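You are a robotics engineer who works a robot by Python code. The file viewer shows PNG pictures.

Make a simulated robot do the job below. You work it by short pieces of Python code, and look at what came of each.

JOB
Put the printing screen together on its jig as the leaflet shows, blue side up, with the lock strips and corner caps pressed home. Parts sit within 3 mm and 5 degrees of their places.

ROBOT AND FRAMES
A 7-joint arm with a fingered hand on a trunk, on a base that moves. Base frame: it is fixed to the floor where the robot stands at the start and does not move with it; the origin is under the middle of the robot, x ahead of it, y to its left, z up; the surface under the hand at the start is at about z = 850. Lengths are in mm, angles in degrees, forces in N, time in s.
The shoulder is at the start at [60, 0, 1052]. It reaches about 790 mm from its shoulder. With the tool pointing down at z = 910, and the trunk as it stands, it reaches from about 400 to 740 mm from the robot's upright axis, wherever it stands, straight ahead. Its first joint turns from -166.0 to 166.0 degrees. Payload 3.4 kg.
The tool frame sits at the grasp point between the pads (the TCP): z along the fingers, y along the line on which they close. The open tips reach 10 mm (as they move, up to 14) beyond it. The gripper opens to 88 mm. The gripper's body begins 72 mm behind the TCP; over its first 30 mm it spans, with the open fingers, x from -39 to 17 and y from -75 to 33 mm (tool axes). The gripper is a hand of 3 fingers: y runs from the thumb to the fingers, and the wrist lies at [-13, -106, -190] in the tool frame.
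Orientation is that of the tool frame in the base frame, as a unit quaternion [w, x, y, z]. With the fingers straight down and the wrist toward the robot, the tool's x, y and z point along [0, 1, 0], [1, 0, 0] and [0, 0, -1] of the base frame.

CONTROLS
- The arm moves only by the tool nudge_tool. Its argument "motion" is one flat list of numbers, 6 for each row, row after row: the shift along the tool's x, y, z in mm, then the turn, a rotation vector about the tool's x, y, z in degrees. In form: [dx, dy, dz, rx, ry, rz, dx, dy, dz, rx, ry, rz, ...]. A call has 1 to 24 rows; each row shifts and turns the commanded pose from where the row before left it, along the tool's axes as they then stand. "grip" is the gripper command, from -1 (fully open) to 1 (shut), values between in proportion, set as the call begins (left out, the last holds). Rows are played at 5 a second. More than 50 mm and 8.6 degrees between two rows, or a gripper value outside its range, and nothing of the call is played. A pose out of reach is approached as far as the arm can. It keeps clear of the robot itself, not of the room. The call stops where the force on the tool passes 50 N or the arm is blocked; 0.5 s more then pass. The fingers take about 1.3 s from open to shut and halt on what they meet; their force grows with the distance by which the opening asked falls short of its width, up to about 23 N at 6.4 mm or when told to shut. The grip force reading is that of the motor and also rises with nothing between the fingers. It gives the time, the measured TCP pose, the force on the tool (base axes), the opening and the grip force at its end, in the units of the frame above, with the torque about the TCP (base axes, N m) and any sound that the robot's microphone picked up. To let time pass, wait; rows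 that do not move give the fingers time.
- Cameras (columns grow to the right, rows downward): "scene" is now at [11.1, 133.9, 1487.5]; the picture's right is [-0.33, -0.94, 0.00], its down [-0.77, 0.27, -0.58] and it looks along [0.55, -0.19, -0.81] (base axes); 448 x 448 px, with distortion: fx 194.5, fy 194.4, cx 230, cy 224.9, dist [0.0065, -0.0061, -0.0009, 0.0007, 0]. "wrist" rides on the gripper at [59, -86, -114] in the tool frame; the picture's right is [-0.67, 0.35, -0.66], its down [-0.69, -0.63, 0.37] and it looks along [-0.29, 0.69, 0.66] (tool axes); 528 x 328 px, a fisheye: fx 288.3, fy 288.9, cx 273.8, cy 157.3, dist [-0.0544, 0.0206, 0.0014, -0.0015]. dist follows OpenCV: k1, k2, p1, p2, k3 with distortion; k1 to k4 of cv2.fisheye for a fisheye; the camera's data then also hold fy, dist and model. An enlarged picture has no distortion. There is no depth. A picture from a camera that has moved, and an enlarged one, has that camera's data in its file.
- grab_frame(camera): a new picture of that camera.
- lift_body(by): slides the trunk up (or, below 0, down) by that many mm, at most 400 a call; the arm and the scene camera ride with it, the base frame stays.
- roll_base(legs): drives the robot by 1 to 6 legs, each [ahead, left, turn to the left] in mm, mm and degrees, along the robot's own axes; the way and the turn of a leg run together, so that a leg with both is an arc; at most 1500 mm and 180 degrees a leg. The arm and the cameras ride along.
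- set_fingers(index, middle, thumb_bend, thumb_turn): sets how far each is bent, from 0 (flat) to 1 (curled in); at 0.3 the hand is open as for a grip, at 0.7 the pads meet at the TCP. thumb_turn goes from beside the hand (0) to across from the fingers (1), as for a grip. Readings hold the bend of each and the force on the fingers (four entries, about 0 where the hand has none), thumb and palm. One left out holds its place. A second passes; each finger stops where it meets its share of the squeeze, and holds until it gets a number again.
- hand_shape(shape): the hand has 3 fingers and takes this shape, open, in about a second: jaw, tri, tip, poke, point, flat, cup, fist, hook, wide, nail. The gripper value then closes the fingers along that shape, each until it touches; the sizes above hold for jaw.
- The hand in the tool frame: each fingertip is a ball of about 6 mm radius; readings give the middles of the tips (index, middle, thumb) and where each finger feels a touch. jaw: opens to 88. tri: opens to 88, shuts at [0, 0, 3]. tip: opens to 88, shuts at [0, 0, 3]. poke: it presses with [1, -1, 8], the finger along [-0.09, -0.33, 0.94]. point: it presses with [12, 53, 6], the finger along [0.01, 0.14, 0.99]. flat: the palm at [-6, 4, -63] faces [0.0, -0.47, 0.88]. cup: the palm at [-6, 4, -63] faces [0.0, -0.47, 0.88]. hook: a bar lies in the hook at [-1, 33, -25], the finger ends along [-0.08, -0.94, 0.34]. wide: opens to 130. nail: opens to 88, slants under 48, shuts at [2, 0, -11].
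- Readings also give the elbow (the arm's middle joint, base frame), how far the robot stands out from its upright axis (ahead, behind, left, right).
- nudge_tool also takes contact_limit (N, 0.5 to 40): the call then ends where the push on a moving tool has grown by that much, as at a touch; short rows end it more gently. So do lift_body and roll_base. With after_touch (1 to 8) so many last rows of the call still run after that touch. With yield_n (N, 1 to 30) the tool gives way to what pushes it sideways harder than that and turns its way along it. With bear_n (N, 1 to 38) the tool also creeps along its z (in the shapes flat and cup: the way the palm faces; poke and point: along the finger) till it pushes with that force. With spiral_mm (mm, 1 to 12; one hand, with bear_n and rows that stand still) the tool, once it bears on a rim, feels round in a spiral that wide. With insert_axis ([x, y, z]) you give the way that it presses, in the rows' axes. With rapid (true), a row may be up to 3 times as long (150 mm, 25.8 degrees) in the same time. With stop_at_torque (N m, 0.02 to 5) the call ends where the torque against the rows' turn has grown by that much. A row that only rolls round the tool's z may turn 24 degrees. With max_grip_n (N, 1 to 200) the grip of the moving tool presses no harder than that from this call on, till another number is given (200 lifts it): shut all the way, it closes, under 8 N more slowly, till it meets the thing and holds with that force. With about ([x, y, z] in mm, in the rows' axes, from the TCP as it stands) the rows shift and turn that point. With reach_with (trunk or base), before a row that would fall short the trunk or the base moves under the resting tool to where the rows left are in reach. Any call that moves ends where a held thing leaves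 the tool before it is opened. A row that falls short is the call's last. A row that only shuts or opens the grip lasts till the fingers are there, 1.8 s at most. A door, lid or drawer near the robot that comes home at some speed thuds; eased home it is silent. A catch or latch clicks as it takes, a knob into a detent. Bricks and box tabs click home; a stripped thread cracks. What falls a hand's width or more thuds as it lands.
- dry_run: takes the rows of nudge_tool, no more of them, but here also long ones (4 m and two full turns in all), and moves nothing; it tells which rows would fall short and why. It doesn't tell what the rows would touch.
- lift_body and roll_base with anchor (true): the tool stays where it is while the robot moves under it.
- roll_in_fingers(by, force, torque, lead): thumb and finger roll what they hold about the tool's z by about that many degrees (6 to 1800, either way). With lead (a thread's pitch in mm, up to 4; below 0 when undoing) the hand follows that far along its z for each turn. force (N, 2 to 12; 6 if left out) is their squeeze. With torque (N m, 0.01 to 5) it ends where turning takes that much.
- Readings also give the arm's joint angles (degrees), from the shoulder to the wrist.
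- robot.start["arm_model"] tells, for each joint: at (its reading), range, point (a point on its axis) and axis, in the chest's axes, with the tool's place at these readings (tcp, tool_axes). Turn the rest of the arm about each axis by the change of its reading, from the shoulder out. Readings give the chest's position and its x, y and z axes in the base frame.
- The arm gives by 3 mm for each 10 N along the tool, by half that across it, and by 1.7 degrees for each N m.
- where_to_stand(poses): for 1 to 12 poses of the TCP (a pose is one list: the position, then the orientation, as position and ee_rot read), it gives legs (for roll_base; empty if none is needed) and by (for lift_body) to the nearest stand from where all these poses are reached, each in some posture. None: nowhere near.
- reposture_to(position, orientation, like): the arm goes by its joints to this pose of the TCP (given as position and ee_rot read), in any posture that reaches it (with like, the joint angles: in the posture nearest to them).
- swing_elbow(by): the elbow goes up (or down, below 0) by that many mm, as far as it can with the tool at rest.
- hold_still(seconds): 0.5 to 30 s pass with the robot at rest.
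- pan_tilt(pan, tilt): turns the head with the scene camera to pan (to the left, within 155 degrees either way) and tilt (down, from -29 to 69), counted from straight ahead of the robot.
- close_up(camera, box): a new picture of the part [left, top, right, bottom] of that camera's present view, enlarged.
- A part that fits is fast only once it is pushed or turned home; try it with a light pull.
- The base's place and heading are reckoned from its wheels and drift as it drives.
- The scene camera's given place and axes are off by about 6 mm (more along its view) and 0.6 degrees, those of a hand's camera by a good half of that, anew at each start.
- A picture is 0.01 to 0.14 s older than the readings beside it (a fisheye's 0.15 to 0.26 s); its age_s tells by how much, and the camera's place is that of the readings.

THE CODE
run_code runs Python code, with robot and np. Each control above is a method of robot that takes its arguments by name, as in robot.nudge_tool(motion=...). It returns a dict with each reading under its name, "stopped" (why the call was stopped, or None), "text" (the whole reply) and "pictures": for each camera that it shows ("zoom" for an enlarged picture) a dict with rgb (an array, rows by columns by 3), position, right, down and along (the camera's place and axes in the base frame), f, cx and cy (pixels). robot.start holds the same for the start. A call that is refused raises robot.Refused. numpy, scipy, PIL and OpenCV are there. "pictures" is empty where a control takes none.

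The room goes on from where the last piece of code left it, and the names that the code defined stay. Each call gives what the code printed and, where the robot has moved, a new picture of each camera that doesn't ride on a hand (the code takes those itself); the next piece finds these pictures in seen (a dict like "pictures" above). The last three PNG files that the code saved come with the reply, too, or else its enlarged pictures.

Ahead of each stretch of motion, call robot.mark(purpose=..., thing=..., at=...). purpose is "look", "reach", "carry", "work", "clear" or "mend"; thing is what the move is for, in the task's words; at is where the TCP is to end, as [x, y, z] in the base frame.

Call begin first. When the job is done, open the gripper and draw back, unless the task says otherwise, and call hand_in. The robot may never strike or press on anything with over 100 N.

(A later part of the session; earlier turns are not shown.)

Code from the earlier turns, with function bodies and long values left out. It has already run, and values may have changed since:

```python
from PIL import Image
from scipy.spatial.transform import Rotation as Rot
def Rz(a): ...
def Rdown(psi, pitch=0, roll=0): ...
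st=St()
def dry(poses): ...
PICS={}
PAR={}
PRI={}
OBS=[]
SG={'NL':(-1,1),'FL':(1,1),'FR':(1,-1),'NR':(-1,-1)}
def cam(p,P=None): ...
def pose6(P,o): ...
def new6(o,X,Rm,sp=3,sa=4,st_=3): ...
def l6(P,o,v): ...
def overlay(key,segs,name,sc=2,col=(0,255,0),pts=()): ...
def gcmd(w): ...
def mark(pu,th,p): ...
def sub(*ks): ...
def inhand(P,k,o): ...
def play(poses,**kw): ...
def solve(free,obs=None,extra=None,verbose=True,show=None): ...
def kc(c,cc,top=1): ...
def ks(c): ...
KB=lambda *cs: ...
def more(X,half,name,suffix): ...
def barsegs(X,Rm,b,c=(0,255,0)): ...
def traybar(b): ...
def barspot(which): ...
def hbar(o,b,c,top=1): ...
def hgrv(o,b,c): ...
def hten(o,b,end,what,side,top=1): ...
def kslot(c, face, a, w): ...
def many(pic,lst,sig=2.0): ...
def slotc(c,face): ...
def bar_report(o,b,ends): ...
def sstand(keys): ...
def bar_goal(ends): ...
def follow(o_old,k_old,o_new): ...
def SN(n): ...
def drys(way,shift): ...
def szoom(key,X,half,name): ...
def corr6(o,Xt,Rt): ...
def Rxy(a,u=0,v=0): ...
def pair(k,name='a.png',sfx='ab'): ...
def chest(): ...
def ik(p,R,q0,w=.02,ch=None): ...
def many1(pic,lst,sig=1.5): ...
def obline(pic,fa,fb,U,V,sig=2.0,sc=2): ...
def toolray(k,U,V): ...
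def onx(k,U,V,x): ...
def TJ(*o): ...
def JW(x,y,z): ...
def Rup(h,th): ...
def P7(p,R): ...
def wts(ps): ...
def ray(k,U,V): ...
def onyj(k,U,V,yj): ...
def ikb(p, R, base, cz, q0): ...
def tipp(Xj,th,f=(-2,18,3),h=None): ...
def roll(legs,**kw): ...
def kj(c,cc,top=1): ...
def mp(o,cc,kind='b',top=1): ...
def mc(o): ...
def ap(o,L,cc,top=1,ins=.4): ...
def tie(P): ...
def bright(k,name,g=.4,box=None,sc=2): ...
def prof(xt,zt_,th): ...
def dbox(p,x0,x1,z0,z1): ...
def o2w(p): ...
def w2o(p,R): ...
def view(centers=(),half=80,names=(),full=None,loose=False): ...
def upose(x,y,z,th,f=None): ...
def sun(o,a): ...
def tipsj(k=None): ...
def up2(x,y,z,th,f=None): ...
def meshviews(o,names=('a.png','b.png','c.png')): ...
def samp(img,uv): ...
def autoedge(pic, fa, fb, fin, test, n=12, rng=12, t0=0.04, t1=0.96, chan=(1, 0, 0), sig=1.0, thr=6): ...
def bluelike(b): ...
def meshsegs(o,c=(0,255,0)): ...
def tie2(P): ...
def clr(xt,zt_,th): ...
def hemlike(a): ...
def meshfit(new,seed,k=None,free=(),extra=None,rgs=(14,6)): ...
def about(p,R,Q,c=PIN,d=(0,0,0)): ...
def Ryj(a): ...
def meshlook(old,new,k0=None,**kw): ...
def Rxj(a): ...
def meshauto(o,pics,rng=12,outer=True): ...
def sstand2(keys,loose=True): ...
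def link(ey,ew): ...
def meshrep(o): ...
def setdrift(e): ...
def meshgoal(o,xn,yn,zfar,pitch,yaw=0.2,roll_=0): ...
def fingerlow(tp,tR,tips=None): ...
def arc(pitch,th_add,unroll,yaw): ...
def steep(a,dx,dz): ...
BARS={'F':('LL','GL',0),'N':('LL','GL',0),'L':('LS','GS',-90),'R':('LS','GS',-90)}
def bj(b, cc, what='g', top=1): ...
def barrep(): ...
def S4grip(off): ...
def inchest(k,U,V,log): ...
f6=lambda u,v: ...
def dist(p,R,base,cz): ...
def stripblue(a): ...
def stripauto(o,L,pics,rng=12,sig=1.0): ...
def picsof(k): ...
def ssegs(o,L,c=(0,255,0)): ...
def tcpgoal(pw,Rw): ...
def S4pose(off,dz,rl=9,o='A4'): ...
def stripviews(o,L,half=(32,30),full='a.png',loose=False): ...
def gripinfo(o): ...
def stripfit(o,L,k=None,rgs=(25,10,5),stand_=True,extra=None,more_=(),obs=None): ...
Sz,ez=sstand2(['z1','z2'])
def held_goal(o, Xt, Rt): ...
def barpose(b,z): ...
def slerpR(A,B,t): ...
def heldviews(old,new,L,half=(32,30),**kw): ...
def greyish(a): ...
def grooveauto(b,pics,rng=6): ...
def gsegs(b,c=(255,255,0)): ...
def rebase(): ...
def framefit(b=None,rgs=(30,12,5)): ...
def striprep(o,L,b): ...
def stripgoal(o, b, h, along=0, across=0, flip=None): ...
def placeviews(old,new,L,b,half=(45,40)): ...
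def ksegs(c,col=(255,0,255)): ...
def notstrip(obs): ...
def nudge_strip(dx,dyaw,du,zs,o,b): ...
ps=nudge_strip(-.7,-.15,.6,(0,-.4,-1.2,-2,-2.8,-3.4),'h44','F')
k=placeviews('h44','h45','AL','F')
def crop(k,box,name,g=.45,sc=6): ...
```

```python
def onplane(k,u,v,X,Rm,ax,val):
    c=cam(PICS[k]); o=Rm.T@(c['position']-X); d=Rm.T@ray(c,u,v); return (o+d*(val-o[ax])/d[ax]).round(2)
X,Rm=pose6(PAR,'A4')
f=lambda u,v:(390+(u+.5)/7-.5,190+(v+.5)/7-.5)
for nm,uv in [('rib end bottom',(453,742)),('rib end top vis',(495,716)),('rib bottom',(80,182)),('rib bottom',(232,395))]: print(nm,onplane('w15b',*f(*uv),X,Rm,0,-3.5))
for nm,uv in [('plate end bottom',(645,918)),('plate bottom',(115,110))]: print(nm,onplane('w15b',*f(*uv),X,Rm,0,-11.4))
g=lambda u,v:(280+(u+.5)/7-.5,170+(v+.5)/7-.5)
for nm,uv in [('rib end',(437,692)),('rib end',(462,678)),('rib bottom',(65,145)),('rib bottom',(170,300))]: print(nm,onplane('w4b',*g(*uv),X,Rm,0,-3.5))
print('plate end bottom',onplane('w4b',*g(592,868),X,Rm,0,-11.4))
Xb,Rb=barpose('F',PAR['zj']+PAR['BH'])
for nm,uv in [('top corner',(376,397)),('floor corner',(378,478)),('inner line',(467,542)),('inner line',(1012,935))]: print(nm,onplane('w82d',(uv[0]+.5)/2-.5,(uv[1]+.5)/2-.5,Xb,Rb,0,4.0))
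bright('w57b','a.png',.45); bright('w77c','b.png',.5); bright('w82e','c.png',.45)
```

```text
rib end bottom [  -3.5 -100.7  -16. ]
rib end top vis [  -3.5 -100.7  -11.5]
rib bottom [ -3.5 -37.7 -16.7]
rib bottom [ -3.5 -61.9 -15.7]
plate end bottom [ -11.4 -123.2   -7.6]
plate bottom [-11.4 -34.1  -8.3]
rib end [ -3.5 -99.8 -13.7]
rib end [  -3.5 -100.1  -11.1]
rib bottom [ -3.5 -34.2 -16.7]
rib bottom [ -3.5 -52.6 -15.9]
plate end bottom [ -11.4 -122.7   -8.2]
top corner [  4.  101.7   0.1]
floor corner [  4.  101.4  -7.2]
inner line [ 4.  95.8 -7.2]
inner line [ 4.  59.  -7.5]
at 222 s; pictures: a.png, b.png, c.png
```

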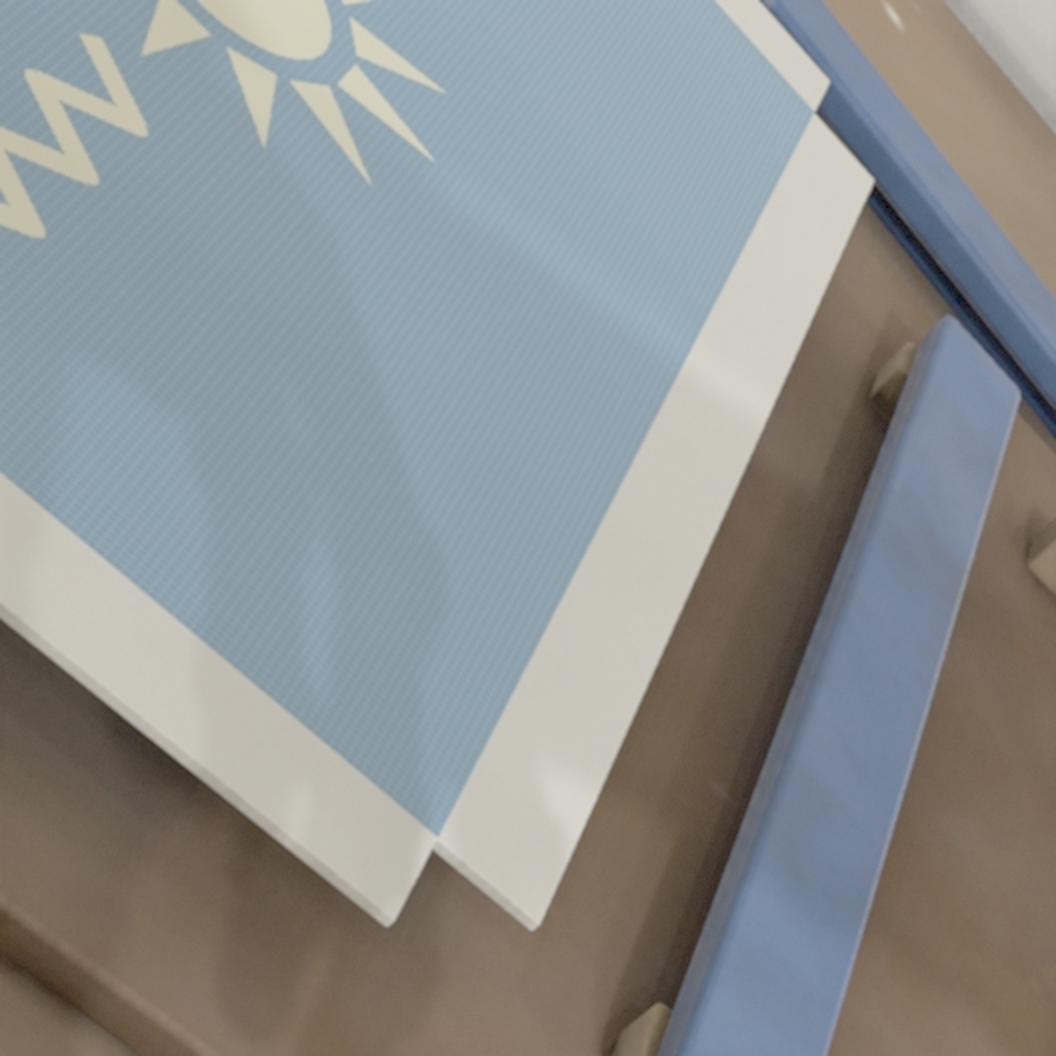

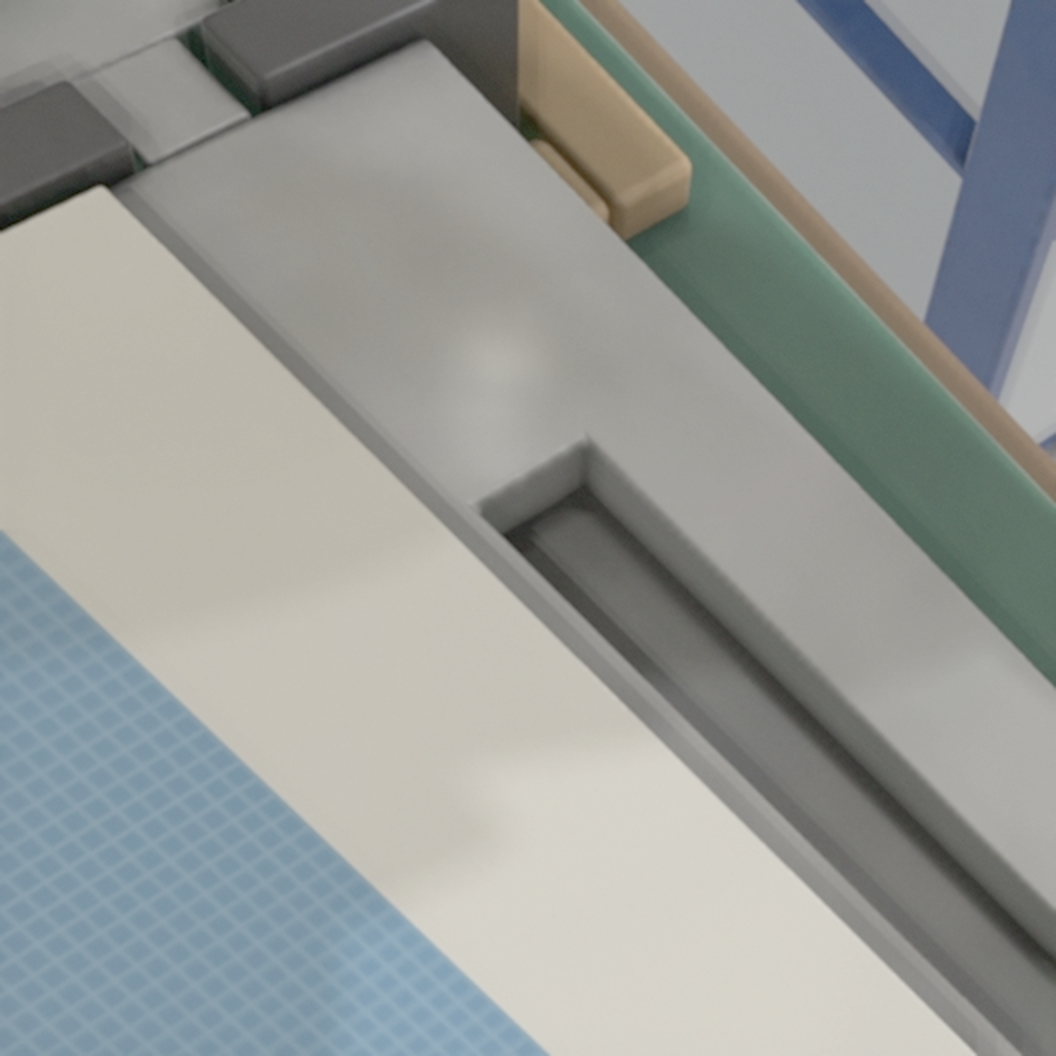

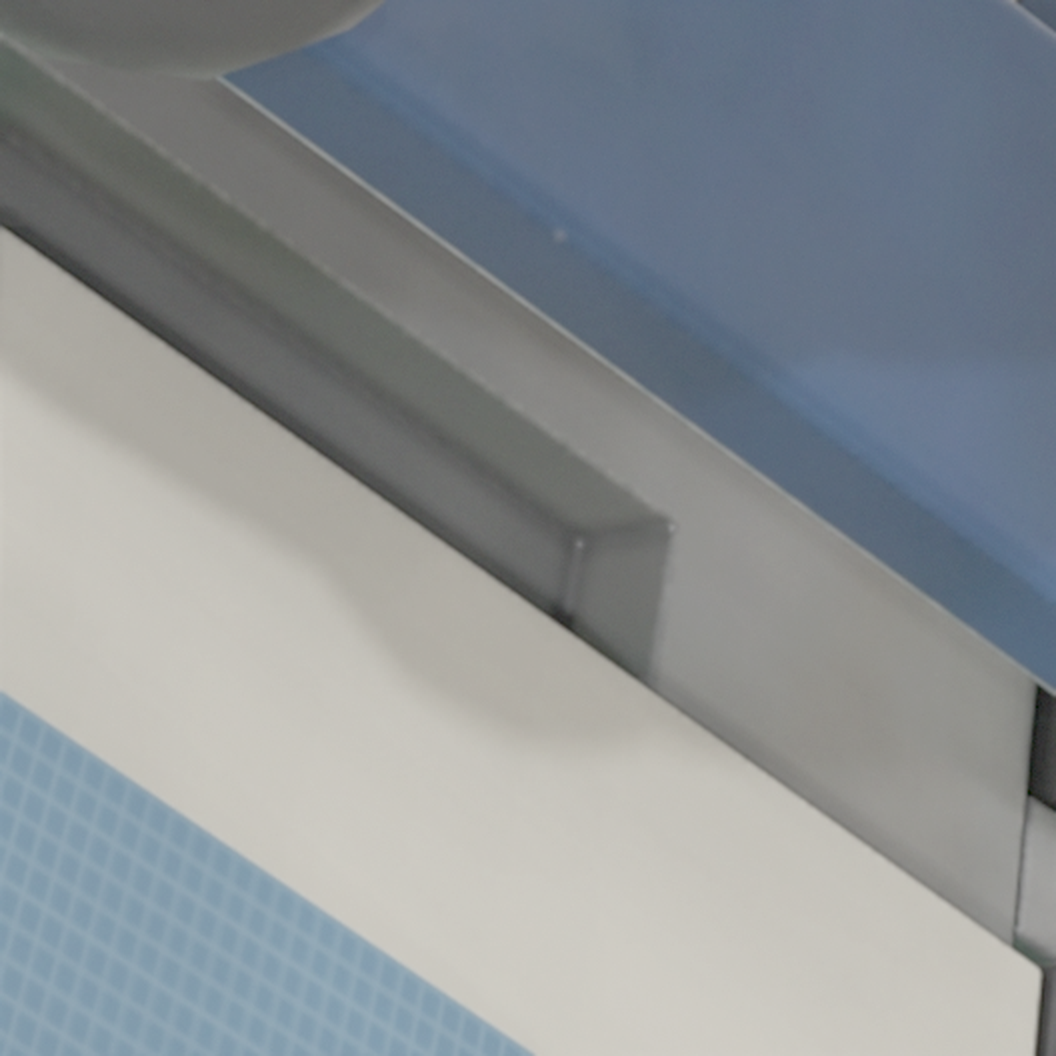

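```python
RD=16.2; ZB=890.15
def striprep(o,L,b):
    X,Rm=pose6(PAR,o); Xb,Rb=barpose(b,ZB); G=PAR[BARS[b][1]]/2-1; out=[]
    if Rm[:,1]@Rb[:,1]<0: Rm=Rm@Rz(180)
    for s in (1,-1): out.append(Rb.T@(X+Rm@[0,s*G,-RD]-Xb)-[0,s*G,0])
    print('rib ends vs groove (across, along, up)',np.round(out,2).tolist(),'dyaw %.2f u %.2f v %.2f top z %.2f'%((PAR[o+'_a']-PAR['b'+b+'_a']+90)%180-90,PAR[o+'_u'],PAR[o+'_v'],X[2])); return np.array(out)
def stripgoal(o,b,h,along=0,across=0):
    X,Rt=barpose(b,ZB+RD+h); Rm=pose6(PAR,o)[1]; X=X+Rt@[across,along,0]
    if (Rt[:,1]@Rm[:,1])<0: Rt=Rt@Rz(180)
    return corr6(o,X,Rt)
rebase(); X,Rm=pose6(PAR,'h45'); Rt=barpose('F',0)[1]
ps=[corr6('h45',X+Rt@[0,a,z],Rz(.1)@Rm) for a,z in ((.4,.1),(.9,0),(1.4,-.2),(1.8,-.5),(1.8,-1.0),(1.6,-1.6))]; assert dry(ps).startswith('every')
st.e0=st.cp-st.p
r=play(ps+[ps[-1]],contact_limit=6)
k=placeviews('h45','h46','AL','F'); framefit(None); stripfit('h46','AL',stand_=False); striprep('h46','AL','F'); pair(k,'b.png','ab')
```

```text
t 223.4 stop: None | p [ 571.5 -104.   903.7] yaw -6.5 tz [ 3.2 11.4] | F [0.6, -0.1, 3.7] T [0.0, 0.08, 0.0] w 17.8 g 11.6 | cmd-meas [ 0.8  0.6 -2.6]
    ['touch: [[6.4, 11.0, 3.2], [-10.2, 10.6, 3.9], [-0.5, -13.6, 4.3]]', "joints allow a turn about the tool's z of: [10.0, -190.0]"]
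view w86
e86_dx=-1.25(0.05), e86_dy=-3.00(0.15), e86_dz=-1.12(0.08), e86_rx=0.00(0.07), e86_ry=-0.00(0.07), e86_rz=-0.37(0.03)
rms 0.12 []
mesh pts 63 groove pts 0
h46_x=571.24(0.05), h46_y=-88.84(0.25), h46_z=903.89(0.05), h46_a=-7.76(0.08), h46_u=-1.41(0.11), h46_v=0.40(0.22)
rms 0.23 []
96 in hand [18.4 -1.   2.6]
rib ends vs groove (across, along, up) [[-0.46, 0.22, -4.93], [-0.07, 0.28, 0.02]] dyaw 0.11 u -1.41 v 0.40 top z 903.89
at 223 s; pictures: scene, a.png, b.png
```

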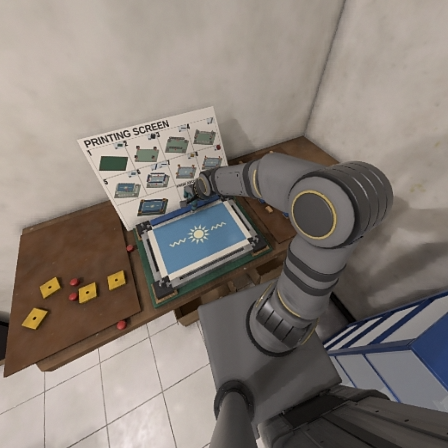

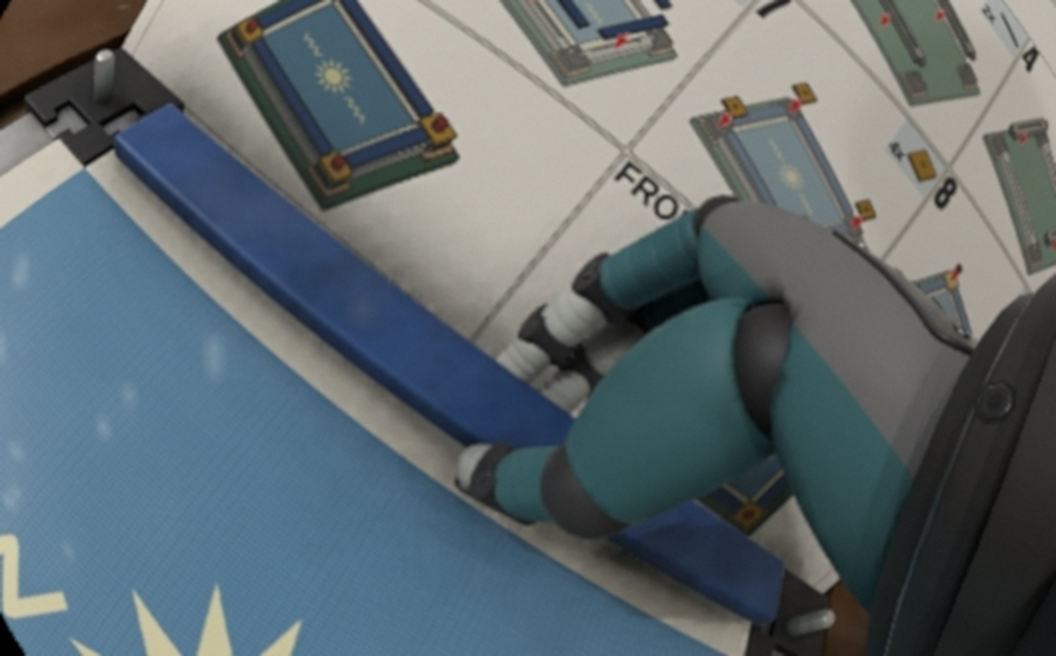

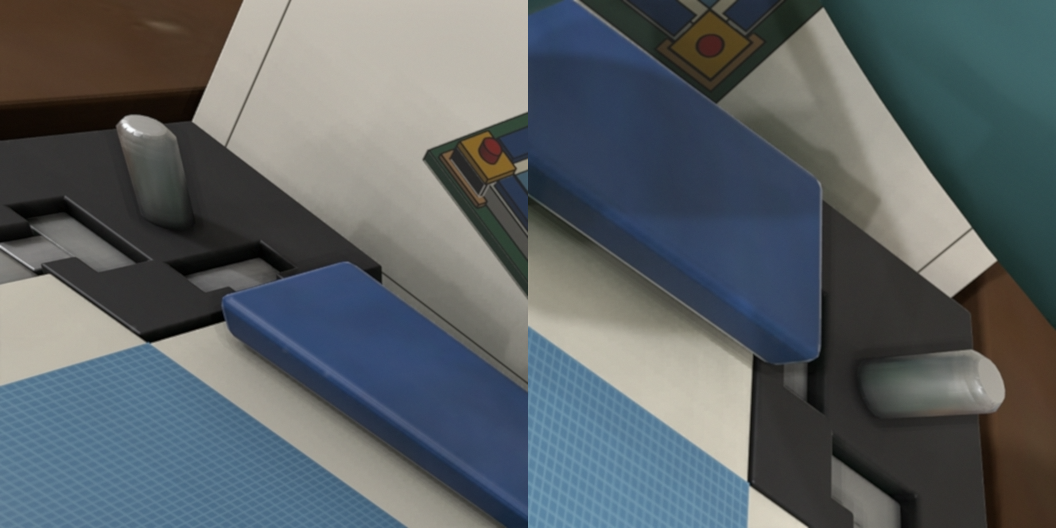

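```python
szoom('z3',JW(110,115,897),16,'a.png'); szoom('z4',JW(110,-115,900),16,'b.png')
for q in ('z3','z4'): PICS[q]['stand']=ez
more(l6(PAR,'h46',[0,-118,-8]),22,'c.png','g')
```

```text
at 223 s; pictures: a.png, b.png, c.png
```

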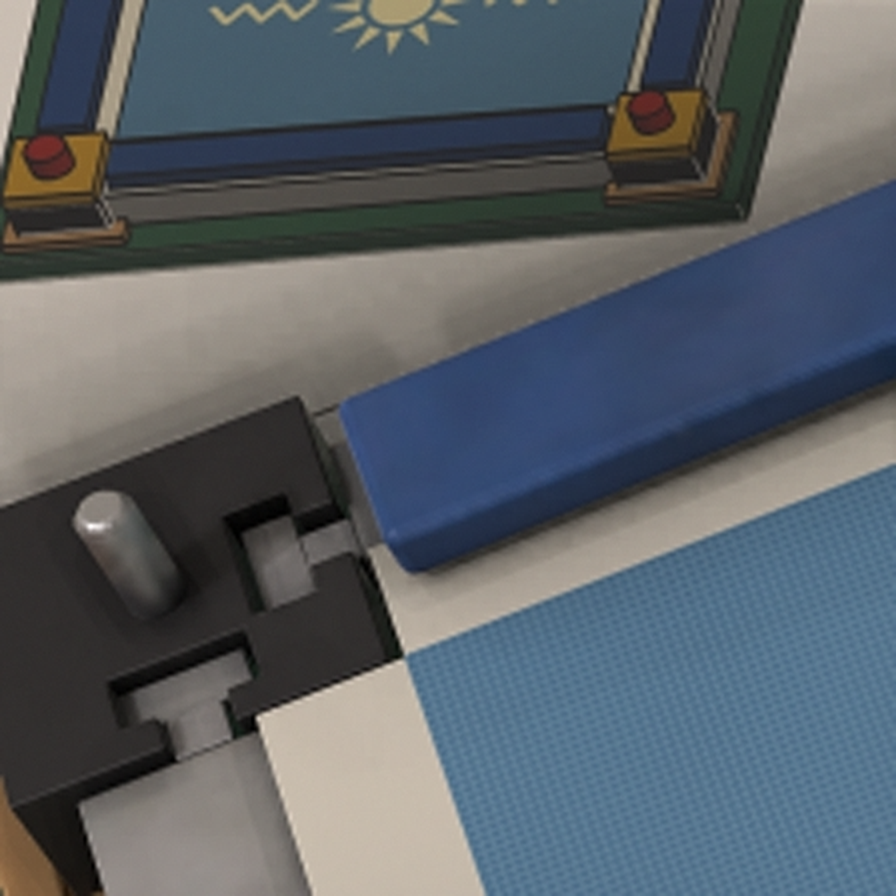

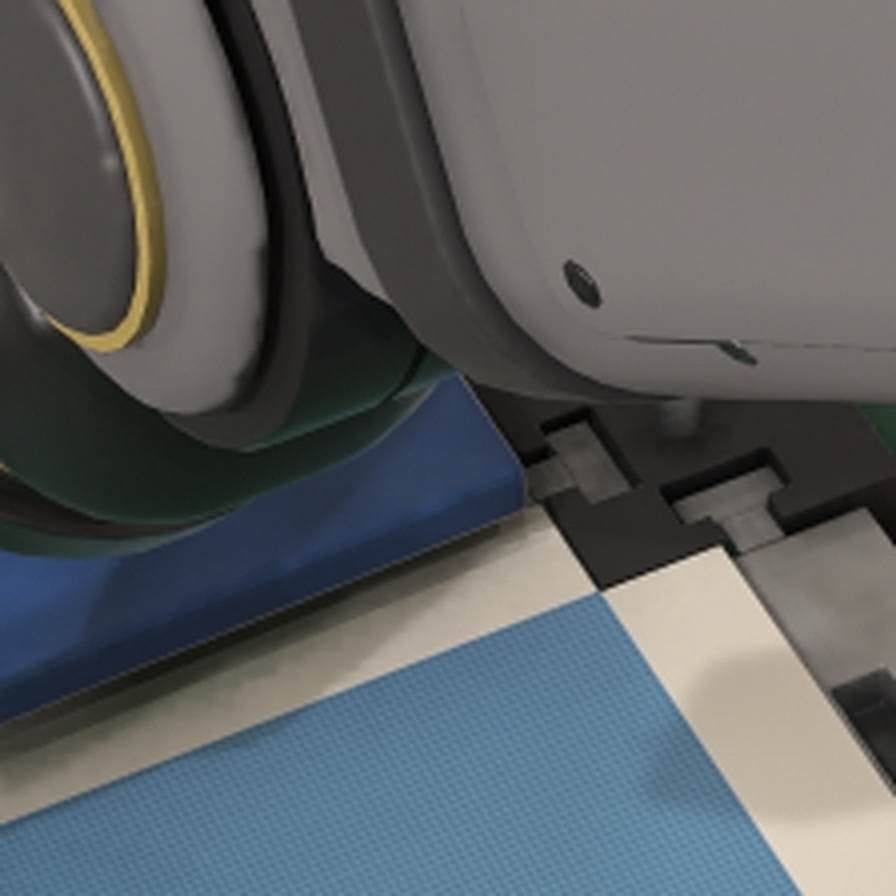

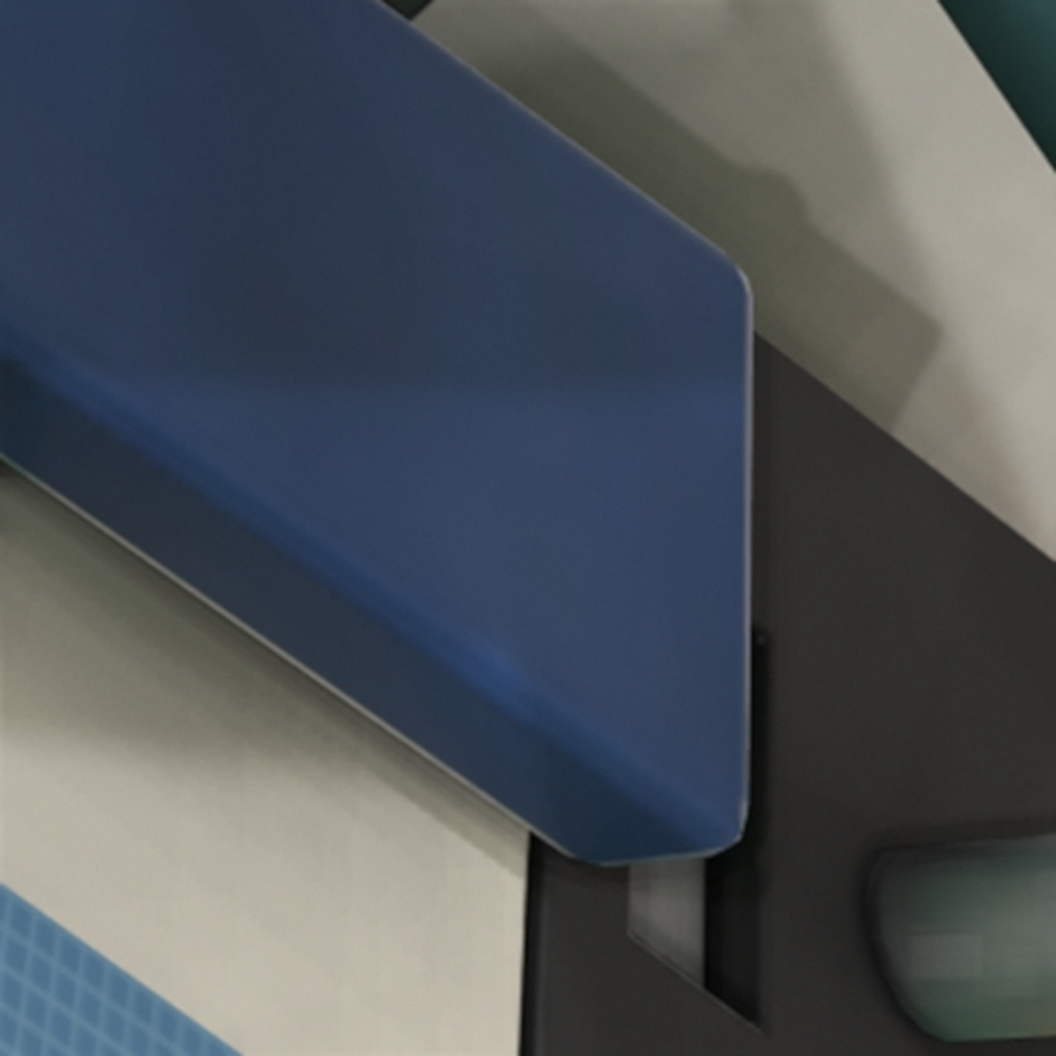

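```python
k=st.k; o='h46'; M_=[o+'_'+n for n in 'xyzauv']
S34,e34=sstand2(['z3','z4'],loose=False)
many('z3',[(kj('FL','FR'),(299,396)),(ks('FL'),(101,508)),(mp('m13','FL'),(406,657)),(mp('m13','FL','y'),(256,716))],sig=1.5)
many('z4',[(mp('m13','FR'),(599,592)),(mp('m13','FR','y'),(723,546))],sig=1.5)
for rg in (10,5):
    for q in ('z3','z4'): meshauto('m13',[q],rg,outer=False)
    solve(S34,[x for x in sub('z3','z4') if not x[5].startswith('autoh')],verbose=False)
PRI['AL']=(247.5,2);PRI['AH']=(8,1);PRI['AW']=(23.7,.6)
for rg in (10,5):
    stripauto(o,'AL',picsof(k)+['z3','z4'],rg); solve(S34+st.S+M_+['AL','AW','AH'],sub(k,'z3','z4'),verbose=rg==5,show=M_+['AL','AW','AH']+S34[:3])
striprep(o,'AL','F')
sg=ssegs(o,'AL')+gsegs('F')+meshsegs('m13',(255,0,0))+ksegs('FL')+ksegs('FR')
overlay('z3',sg,'a.png');overlay('z4',sg,'b.png')
```

```text
es87_dx=4.05(3.61), es87_dy=1.48(0.57), es87_dz=-70.81(0.53), h46_x=571.12(0.37), h46_y=-88.89(0.27), h46_z=903.98(0.58), h46_a=-7.72(0.08), h46_u=-1.38(0.11), h46_v=-0.16(0.30), AL=246.72(1.21), AW=23.52(0.37), AH=8.13(0.50)
rms 14.86 [('z3', 'NLeO', [-157.2, 102.9]), ('z3', 'NLeN', [-110.1, 88.9]), ('z3', 'NLNe', [41.2, -1.1]), ('z3', '0', [38.4, 4.4]), ('z3', '1', [26.8, -66.0]), ('z3', '2', [1.1, -90.0]), ('z3', '3', [1.2, -96.7]), ('z3', 'autoh46', [4.1, 0.0]), ('z3', 'autoh46', [-4.2, 0.0]), ('z4', '0', [-7.3, -2.0]), ('z4', '1', [-9.7, 3.1]), ('z4', 'autoh46', [-4.6, 0.0]), ('z4', 'autoh46', [4.7, 0.0])]
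rib ends vs groove (across, along, up) [[-0.47, 0.16, -4.79], [0.03, 0.22, 0.06]] dyaw 0.14 u -1.38 v -0.16 top z 903.98
at 223 s; pictures: a.png, b.png
```

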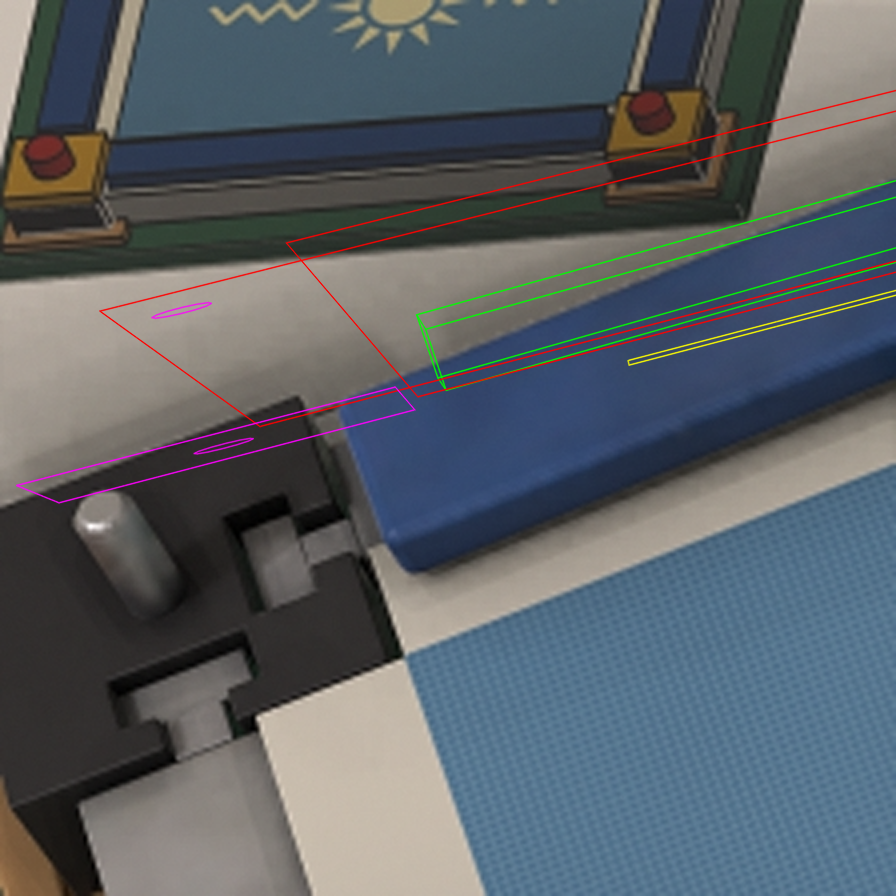

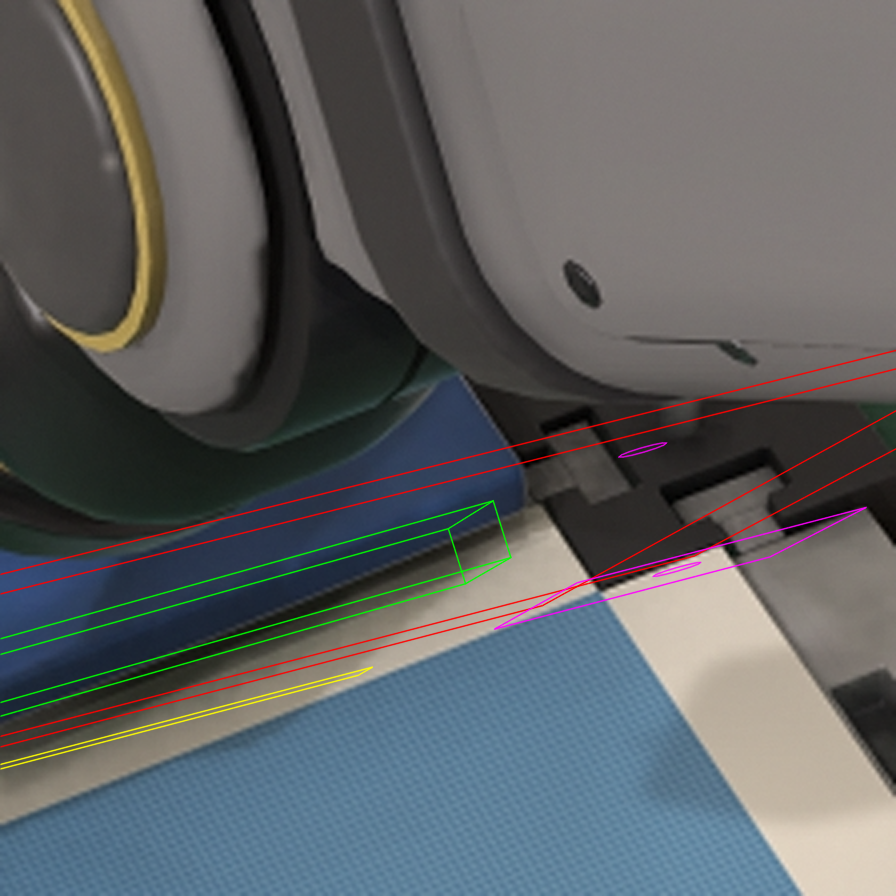

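```python
OBS[:]=[x for x in OBS if not(x[0] in('z3','z4') and not x[5].isdigit())]
print([(x[0],x[5],round(x[2]),round(x[3])) for x in sub('z3','z4')])
for n in S34: PAR[n]=PRI[n][0]
solve(S34,sub('z3','z4'),verbose=False)
for rg in (10,5):
    for q in ('z3','z4'): meshauto('m13',[q],rg,outer=False)
    solve(S34,sub('z3','z4'),verbose=False)
for rg in (10,5):
    stripauto(o,'AL',picsof(k)+['z3','z4'],rg); solve(S34+st.S+M_+['AL','AW','AH'],sub(k,'z3','z4'),verbose=rg==5,show=M_+['AL','AW','AH']+S34[:3])
striprep(o,'AL','F')
sg=ssegs(o,'AL')+gsegs('F')+meshsegs('m13',(255,0,0))+ksegs('FL')+ksegs('FR')
overlay('z3',sg,'a.png');overlay('z4',sg,'b.png')
```

```text
[('z3', '0', 149, 198), ('z3', '1', 50, 254), ('z3', '2', 203, 328), ('z3', '3', 128, 358), ('z4', '0', 299, 296), ('z4', '1', 361, 273)]
es87_dx=-1.46(0.24), es87_dy=-2.16(0.09), es87_dz=0.38(0.28), h46_x=571.07(0.14), h46_y=-89.12(0.14), h46_z=903.91(0.16), h46_a=-7.67(0.05), h46_u=-1.28(0.07), h46_v=-0.12(0.30), AL=246.93(0.29), AW=23.71(0.23), AH=7.87(0.36)
rms 0.2 []
rib ends vs groove (across, along, up) [[-0.6, -0.05, -4.69], [0.09, 0.01, -0.17]] dyaw 0.20 u -1.28 v -0.12 top z 903.91
at 223 s; pictures: a.png, b.png
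```

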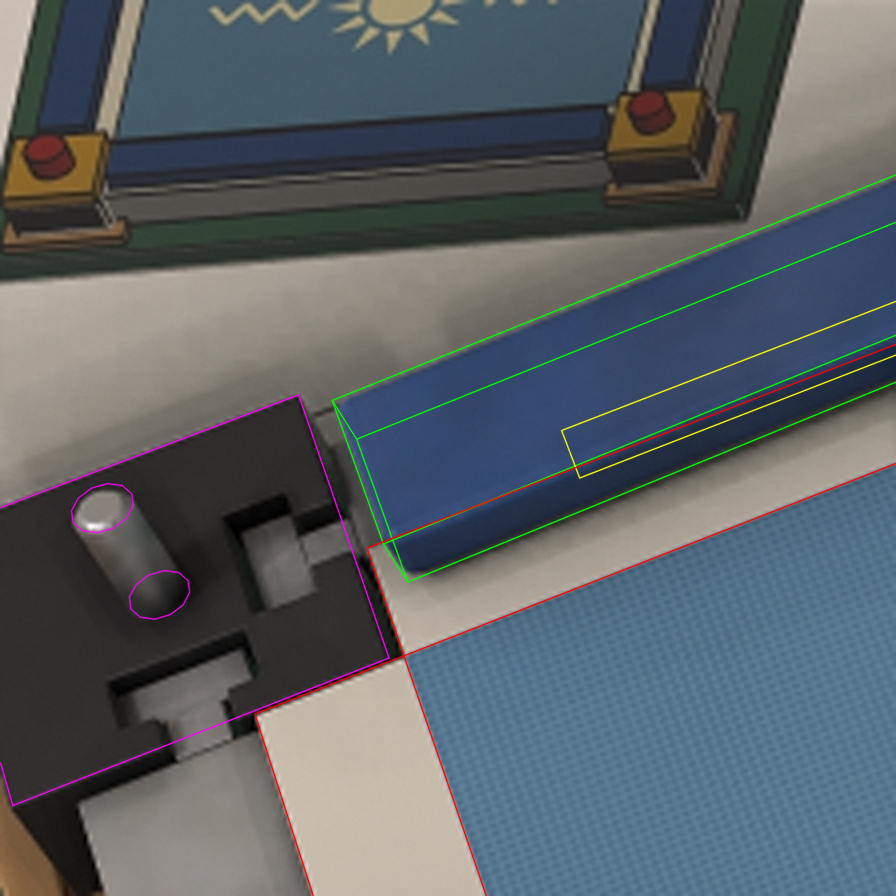

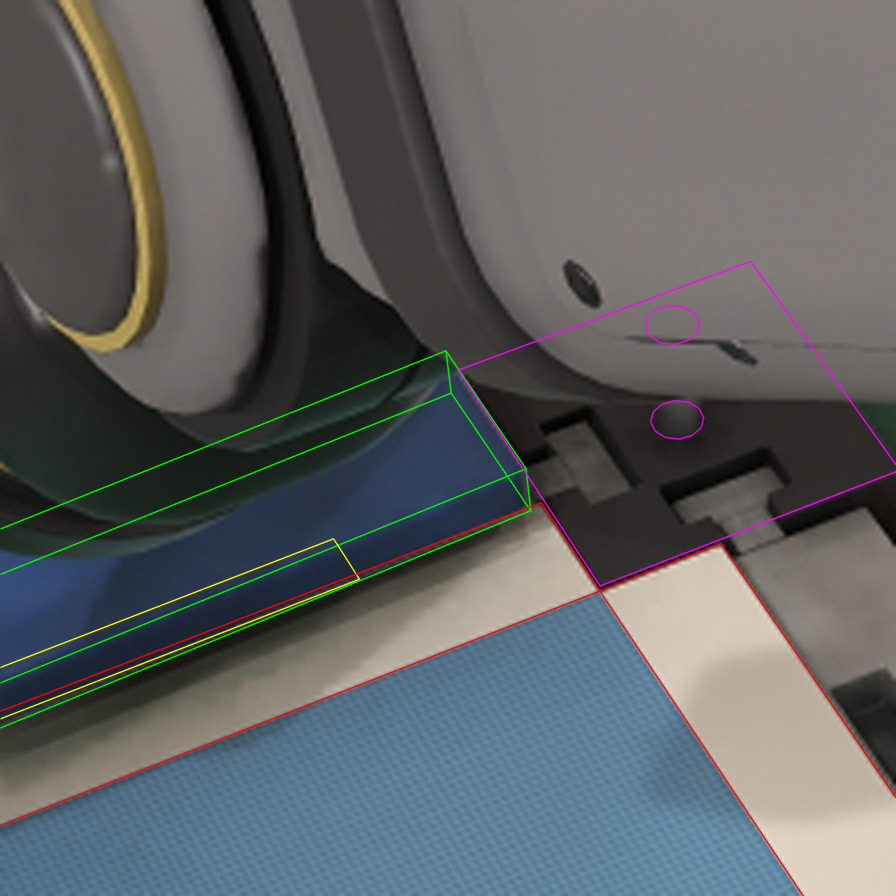

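```python
rebase()
mark('work','long lock strip',JW(110,0,909))
r=play([(st.cp+[0,0,1.6],st.cR)],grip=gcmd(33))
Rl=w2o([0,0,0],Rdown(PAR['bF_a']))[1]
pc_=w2o(JW(110.1,1.5,925),Rl)[0]
ps=[(st.cp+[0,0,6],st.cR),(st.cp+[0,0,15],slerpR(st.cR,Rl,.25)),(st.cp*.5+pc_*.5+[0,0,10],slerpR(st.cR,Rl,.7)),(pc_,Rl),(pc_,Rl)]
assert dry(ps).startswith('every')
r=play(ps)
def laidviews(new,L,b,h=-5,half=(45,40)):
    X,Rt=barpose(b,ZB+RD+h); new6(new,X,Rt,sp=3,sa=1,st_=2); k=stripviews(new,L,half)
    ends={'F':('FL','FR'),'N':('NL','NR'),'L':('FL','NL'),'R':('FR','NR')}[b]
    more(pose6(PAR,'m13')[0]*.5+.5*mp('m13',ends[0])(PAR),45,None,'f'); more(mp('m13',ends[0])(PAR),35,None,'d'); more(mp('m13',ends[1])(PAR),35,None,'e')
    framefit(None); stripfit(new,L,stand_=False); striprep(new,L,b); pair(k,'b.png','ab'); return k
k=laidviews('h47','AL','F')
```

```text
t 224.3 stop: None | p [ 570.8 -102.5  903.4] yaw -6.4 tz [ 3.2 11.5] | F [0.3, 0.0, 0.8] T [-0.01, -0.01, 0.02] w 24.5 g 0.1 | cmd-meas [ 1.1 -1.5  0.9]
    ['touch: [-, -, [-4.8, -22.4, 9.0]]', "joints allow a turn about the tool's z of: [10.0, -190.0]"]
t 225.8 stop: None | p [572.1 -86.7 923.3] yaw -7.2 tz [-0.  -0.2] | F [0.7, 0.1, 0.0] T [-0.04, -0.01, 0.03] w 32.2 g 0.1 | cmd-meas [1.1 2.  1.7]
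    ["joints allow a turn about the tool's z of: [130.0, 0.0]"]
view w88
e88_dx=-1.27(0.71), e88_dy=-1.30(0.61), e88_dz=0.98(1.46), e88_rx=0.04(0.07), e88_ry=-0.03(0.07), e88_rz=-0.43(0.03)
rms 0.21 []
mesh pts 68 groove pts 0
h47_x=570.87(0.10), h47_y=-89.15(0.23), h47_z=903.37(0.15), h47_a=-7.92(0.10), h47_u=-0.79(0.15), h47_v=0.41(0.34)
rms 0.23 []
84 in hand [-1.4  0.  21.2]
rib ends vs groove (across, along, up) [[-0.5, 0.05, -4.36], [-0.7, 0.07, -1.59]] dyaw -0.06 u -0.79 v 0.41 top z 903.37
at 226 s; pictures: scene, a.png, b.png
```

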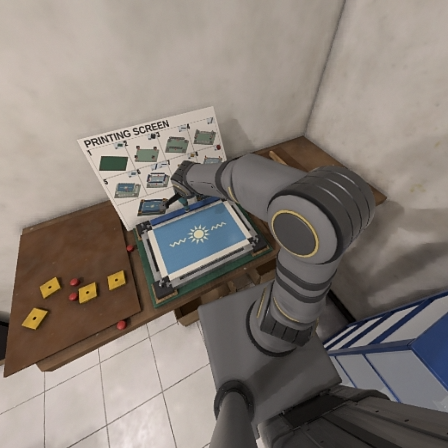

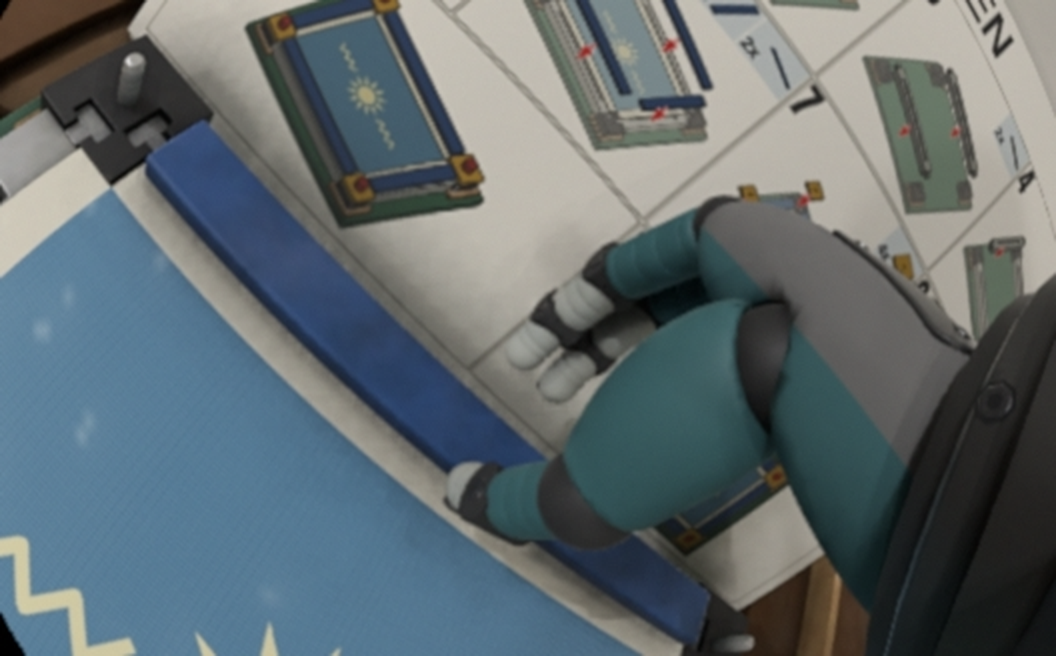

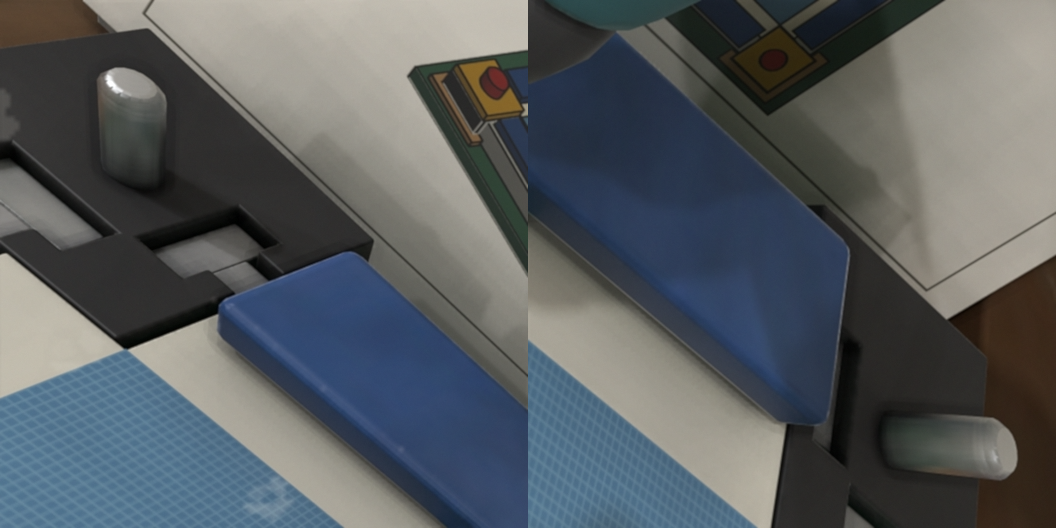

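```python
def notchauto(pics,rng=6):
    n=0
    for pic in pics:
        if PICS[pic].get('model')=='fisheye': continue
        for c in SG:
            for kd in 'xy':
                oth={'x':{'FL':'FR','FR':'FL','NL':'NR','NR':'NL'},'y':{'FL':'NL','NL':'FL','FR':'NR','NR':'FR'}}[kd][c]
                n+=autoedge(pic,mp('m13',c),mp('m13',c,kd),mp('m13',oth),lambda w,b:hemlike(w) and b[0]<.45*w[0] and not stripblue(b),rng=rng,n=3,t0=.1,t1=.6,sig=2.0)
    return n
def framefit(b=None,rgs=(30,12,5)):
    k=st.k; B=['b'+b+'_'+n for n in 'xya'] if b else []
    for n in B: PRI[n]=(PAR[n],.3 if n[-1]!='a' else .1)
    for rg in rgs:
        n=meshauto('m13',picsof(k),rg,outer=False); q=notchauto(picsof(k),rg); m=grooveauto(b,picsof(k)) if b and rg==rgs[-1] else 0
        solve(st.S+(B if m else []),[x for x in sub(k) if x[5] in('auto','autog%s'%b) or not x[5].startswith('auto')],verbose=rg==rgs[-1],show=st.S[:3]+st.S[5:])
    print('mesh pts',n,'notch pts',q,'groove pts',m)
framefit(None); stripfit('h47','AL',stand_=False); striprep('h47','AL','F')
rebase()
top=PAR['h47_z']; p=w2o(JW(110.0,1.0,top+13),Rl)[0]
mark('work','long lock strip',p-[0,0,7])
r=play([(p+[0,0,4],Rl),(p+[0,0,1],Rl),(p,Rl),(p,Rl)],grip=1)
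z0=st.p[2]
r=play([(p,Rl)]*6,bear_n=20); print(r['text'])
```

```text
e88_dx=-0.17(0.08), e88_dy=-0.37(0.14), e88_dz=-1.29(0.12), e88_rz=-0.43(0.03)
rms 0.27 []
mesh pts 68 notch pts 18 groove pts 0
h47_x=570.36(0.13), h47_y=-94.44(0.20), h47_z=905.61(0.20), h47_a=-4.53(0.11), h47_u=3.48(0.14), h47_v=13.99(0.24)
rms 0.78 [('w88', 'autoh47', [3.3, 0.0]), ('w88', 'autoh47', [4.1, 0.0]), ('w88', 'autoh47', [-4.5, 0.0]), ('w88a', 'autoh47', [-2.8, 0.0]), ('w88a', 'autoh47', [2.8, 0.0]), ('w88a', 'autoh47', [4.6, 0.0]), ('w88b', 'autoh47', [-2.8, 0.0]), ('w88d', 'autoh47', [-3.3, 0.0]), ('w88e', 'autoh47', [-3.4, 0.0]), ('w88e', 'autoh47', [-2.9, 0.0])]
86 in hand [-7.8 -0.7 16.7]
rib ends vs groove (across, along, up) [[-9.33, -4.59, 5.82], [0.88, -3.97, -6.28]] dyaw 3.33 u 3.48 v 13.99 top z 905.61
t 227.1 stop: None | p [571.2 -85.8 918.9] yaw -7.2 tz [0.2 0.1] | F [-0.4, 0.4, 0.3] T [-0.04, -0.01, 0.01] w 1.0 g 0.1 | cmd-meas [ 1.8  0.6 -0.3]
    ["joints allow a turn about the tool's z of: [140.0, 0.0]"]
t 228.6 stop: None | p [572.9 -84.9 911.4] yaw -7.1 tz [0.4 0.2] | F [-6.1, 2.4, 18.1] T [0.02, 0.17, -0.02] w 0.3 g 12.2 | cmd-meas [ 0.1 -0.3  7.2]
    ['mean force: [-4.36, 0.04, 14.24]', 'touch: [-, -, [-1.1, -5.0, 6.4]]', "joints allow a turn about the tool's z of: [150.0, 0.0]", 'heard: snap']
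time: 228.6
position: [572.9, -84.9, 911.4]
ee_rot: [0.001, 0.75, 0.662, 0.004]
contact_force: [-6.1, 2.4, 18.1]
mean force: [-4.36, 0.04, 14.24]
torque: [0.02, 0.17, -0.02]
gripper_width: 0.3
grasp_force: 12.2
shape: jaw
bend: [0.71, 0.71, 0.7, 1.0]
finger forces: [0.0, 0.0, 0.0, 0.1, 35.3, 0.1]
fingertips: [[2.7, -0.7, 1.3], [-8.2, 1.6, 3.1], [-3.8, -4.2, 1.9]]
touch: [-, -, [-1.1, -5.0, 6.4]]
joint angles: [36.6, 7.6, 58.8, 118.9, -34.0, 23.8, 38.6]
elbow: [187.2, -131.1, 1239.9]
joints allow a turn about the tool's z of: [150.0, 0.0]
trunk travel left (down, up): [-457.0, 133.0]
robot x, y, heading: [76.6, -89.8, -16.0]
stands out: [512.0, 267.0, 281.0, 275.0]
chest position: [75.8, -90.3, 982.3]
chest axes: [[0.9619, -0.2734, 0.0024], [0.2734, 0.9619, -0.0003], [-0.0023, 0.001, 1.0]]
head pan, tilt: [-19.3, 54.3]
heard: snap
at 229 s; pictures: scene
```

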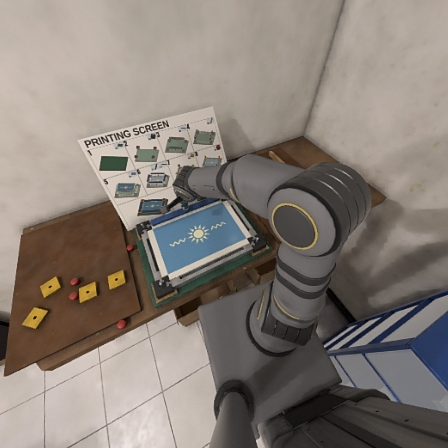

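```python
def stripfit(o,L,k=None,rgs=(25,10,5),stand_=True,extra=None,more_=(),obs=None):
    k=k or st.k; M=[o+'_'+n for n in 'xyzauv']
    OBS[:]=[x for x in OBS if not(x[0] in picsof(k) and x[5].startswith('autoh'))]
    for rg in rgs:
        n=stripauto(o,L,picsof(k),rg); solve((st.S if stand_ else [])+M+list(more_),sub(k) if obs is None else sub(k)+obs,extra=extra,verbose=rg==rgs[-1],show=st.S[:3]+M)
    print(n,'in hand',inhand(PAR,k,o)[0].round(1))
k=laidviews('h48','AL','F',h=-6)
overlay(k+'a',ssegs('h48','AL')+meshsegs('m13',(255,0,0))+ksegs('FL'),'c.png')
```

```text
view w89
e89_dx=-1.76(0.07), e89_dy=-2.82(0.12), e89_dz=-0.64(0.11), e89_rz=-0.35(0.03)
rms 0.2 []
mesh pts 66 notch pts 20 groove pts 0
h48_x=571.37(0.10), h48_y=-89.55(0.22), h48_z=900.72(0.13), h48_a=-7.63(0.09), h48_u=-0.04(0.13), h48_v=0.34(0.31)
rms 0.23 []
92 in hand [-1.7  0.8 10.2]
rib ends vs groove (across, along, up) [[-0.43, -0.06, -5.7], [0.38, -0.06, -5.55]] dyaw 0.23 u -0.04 v 0.34 top z 900.72
at 229 s; pictures: a.png, b.png, c.png
```

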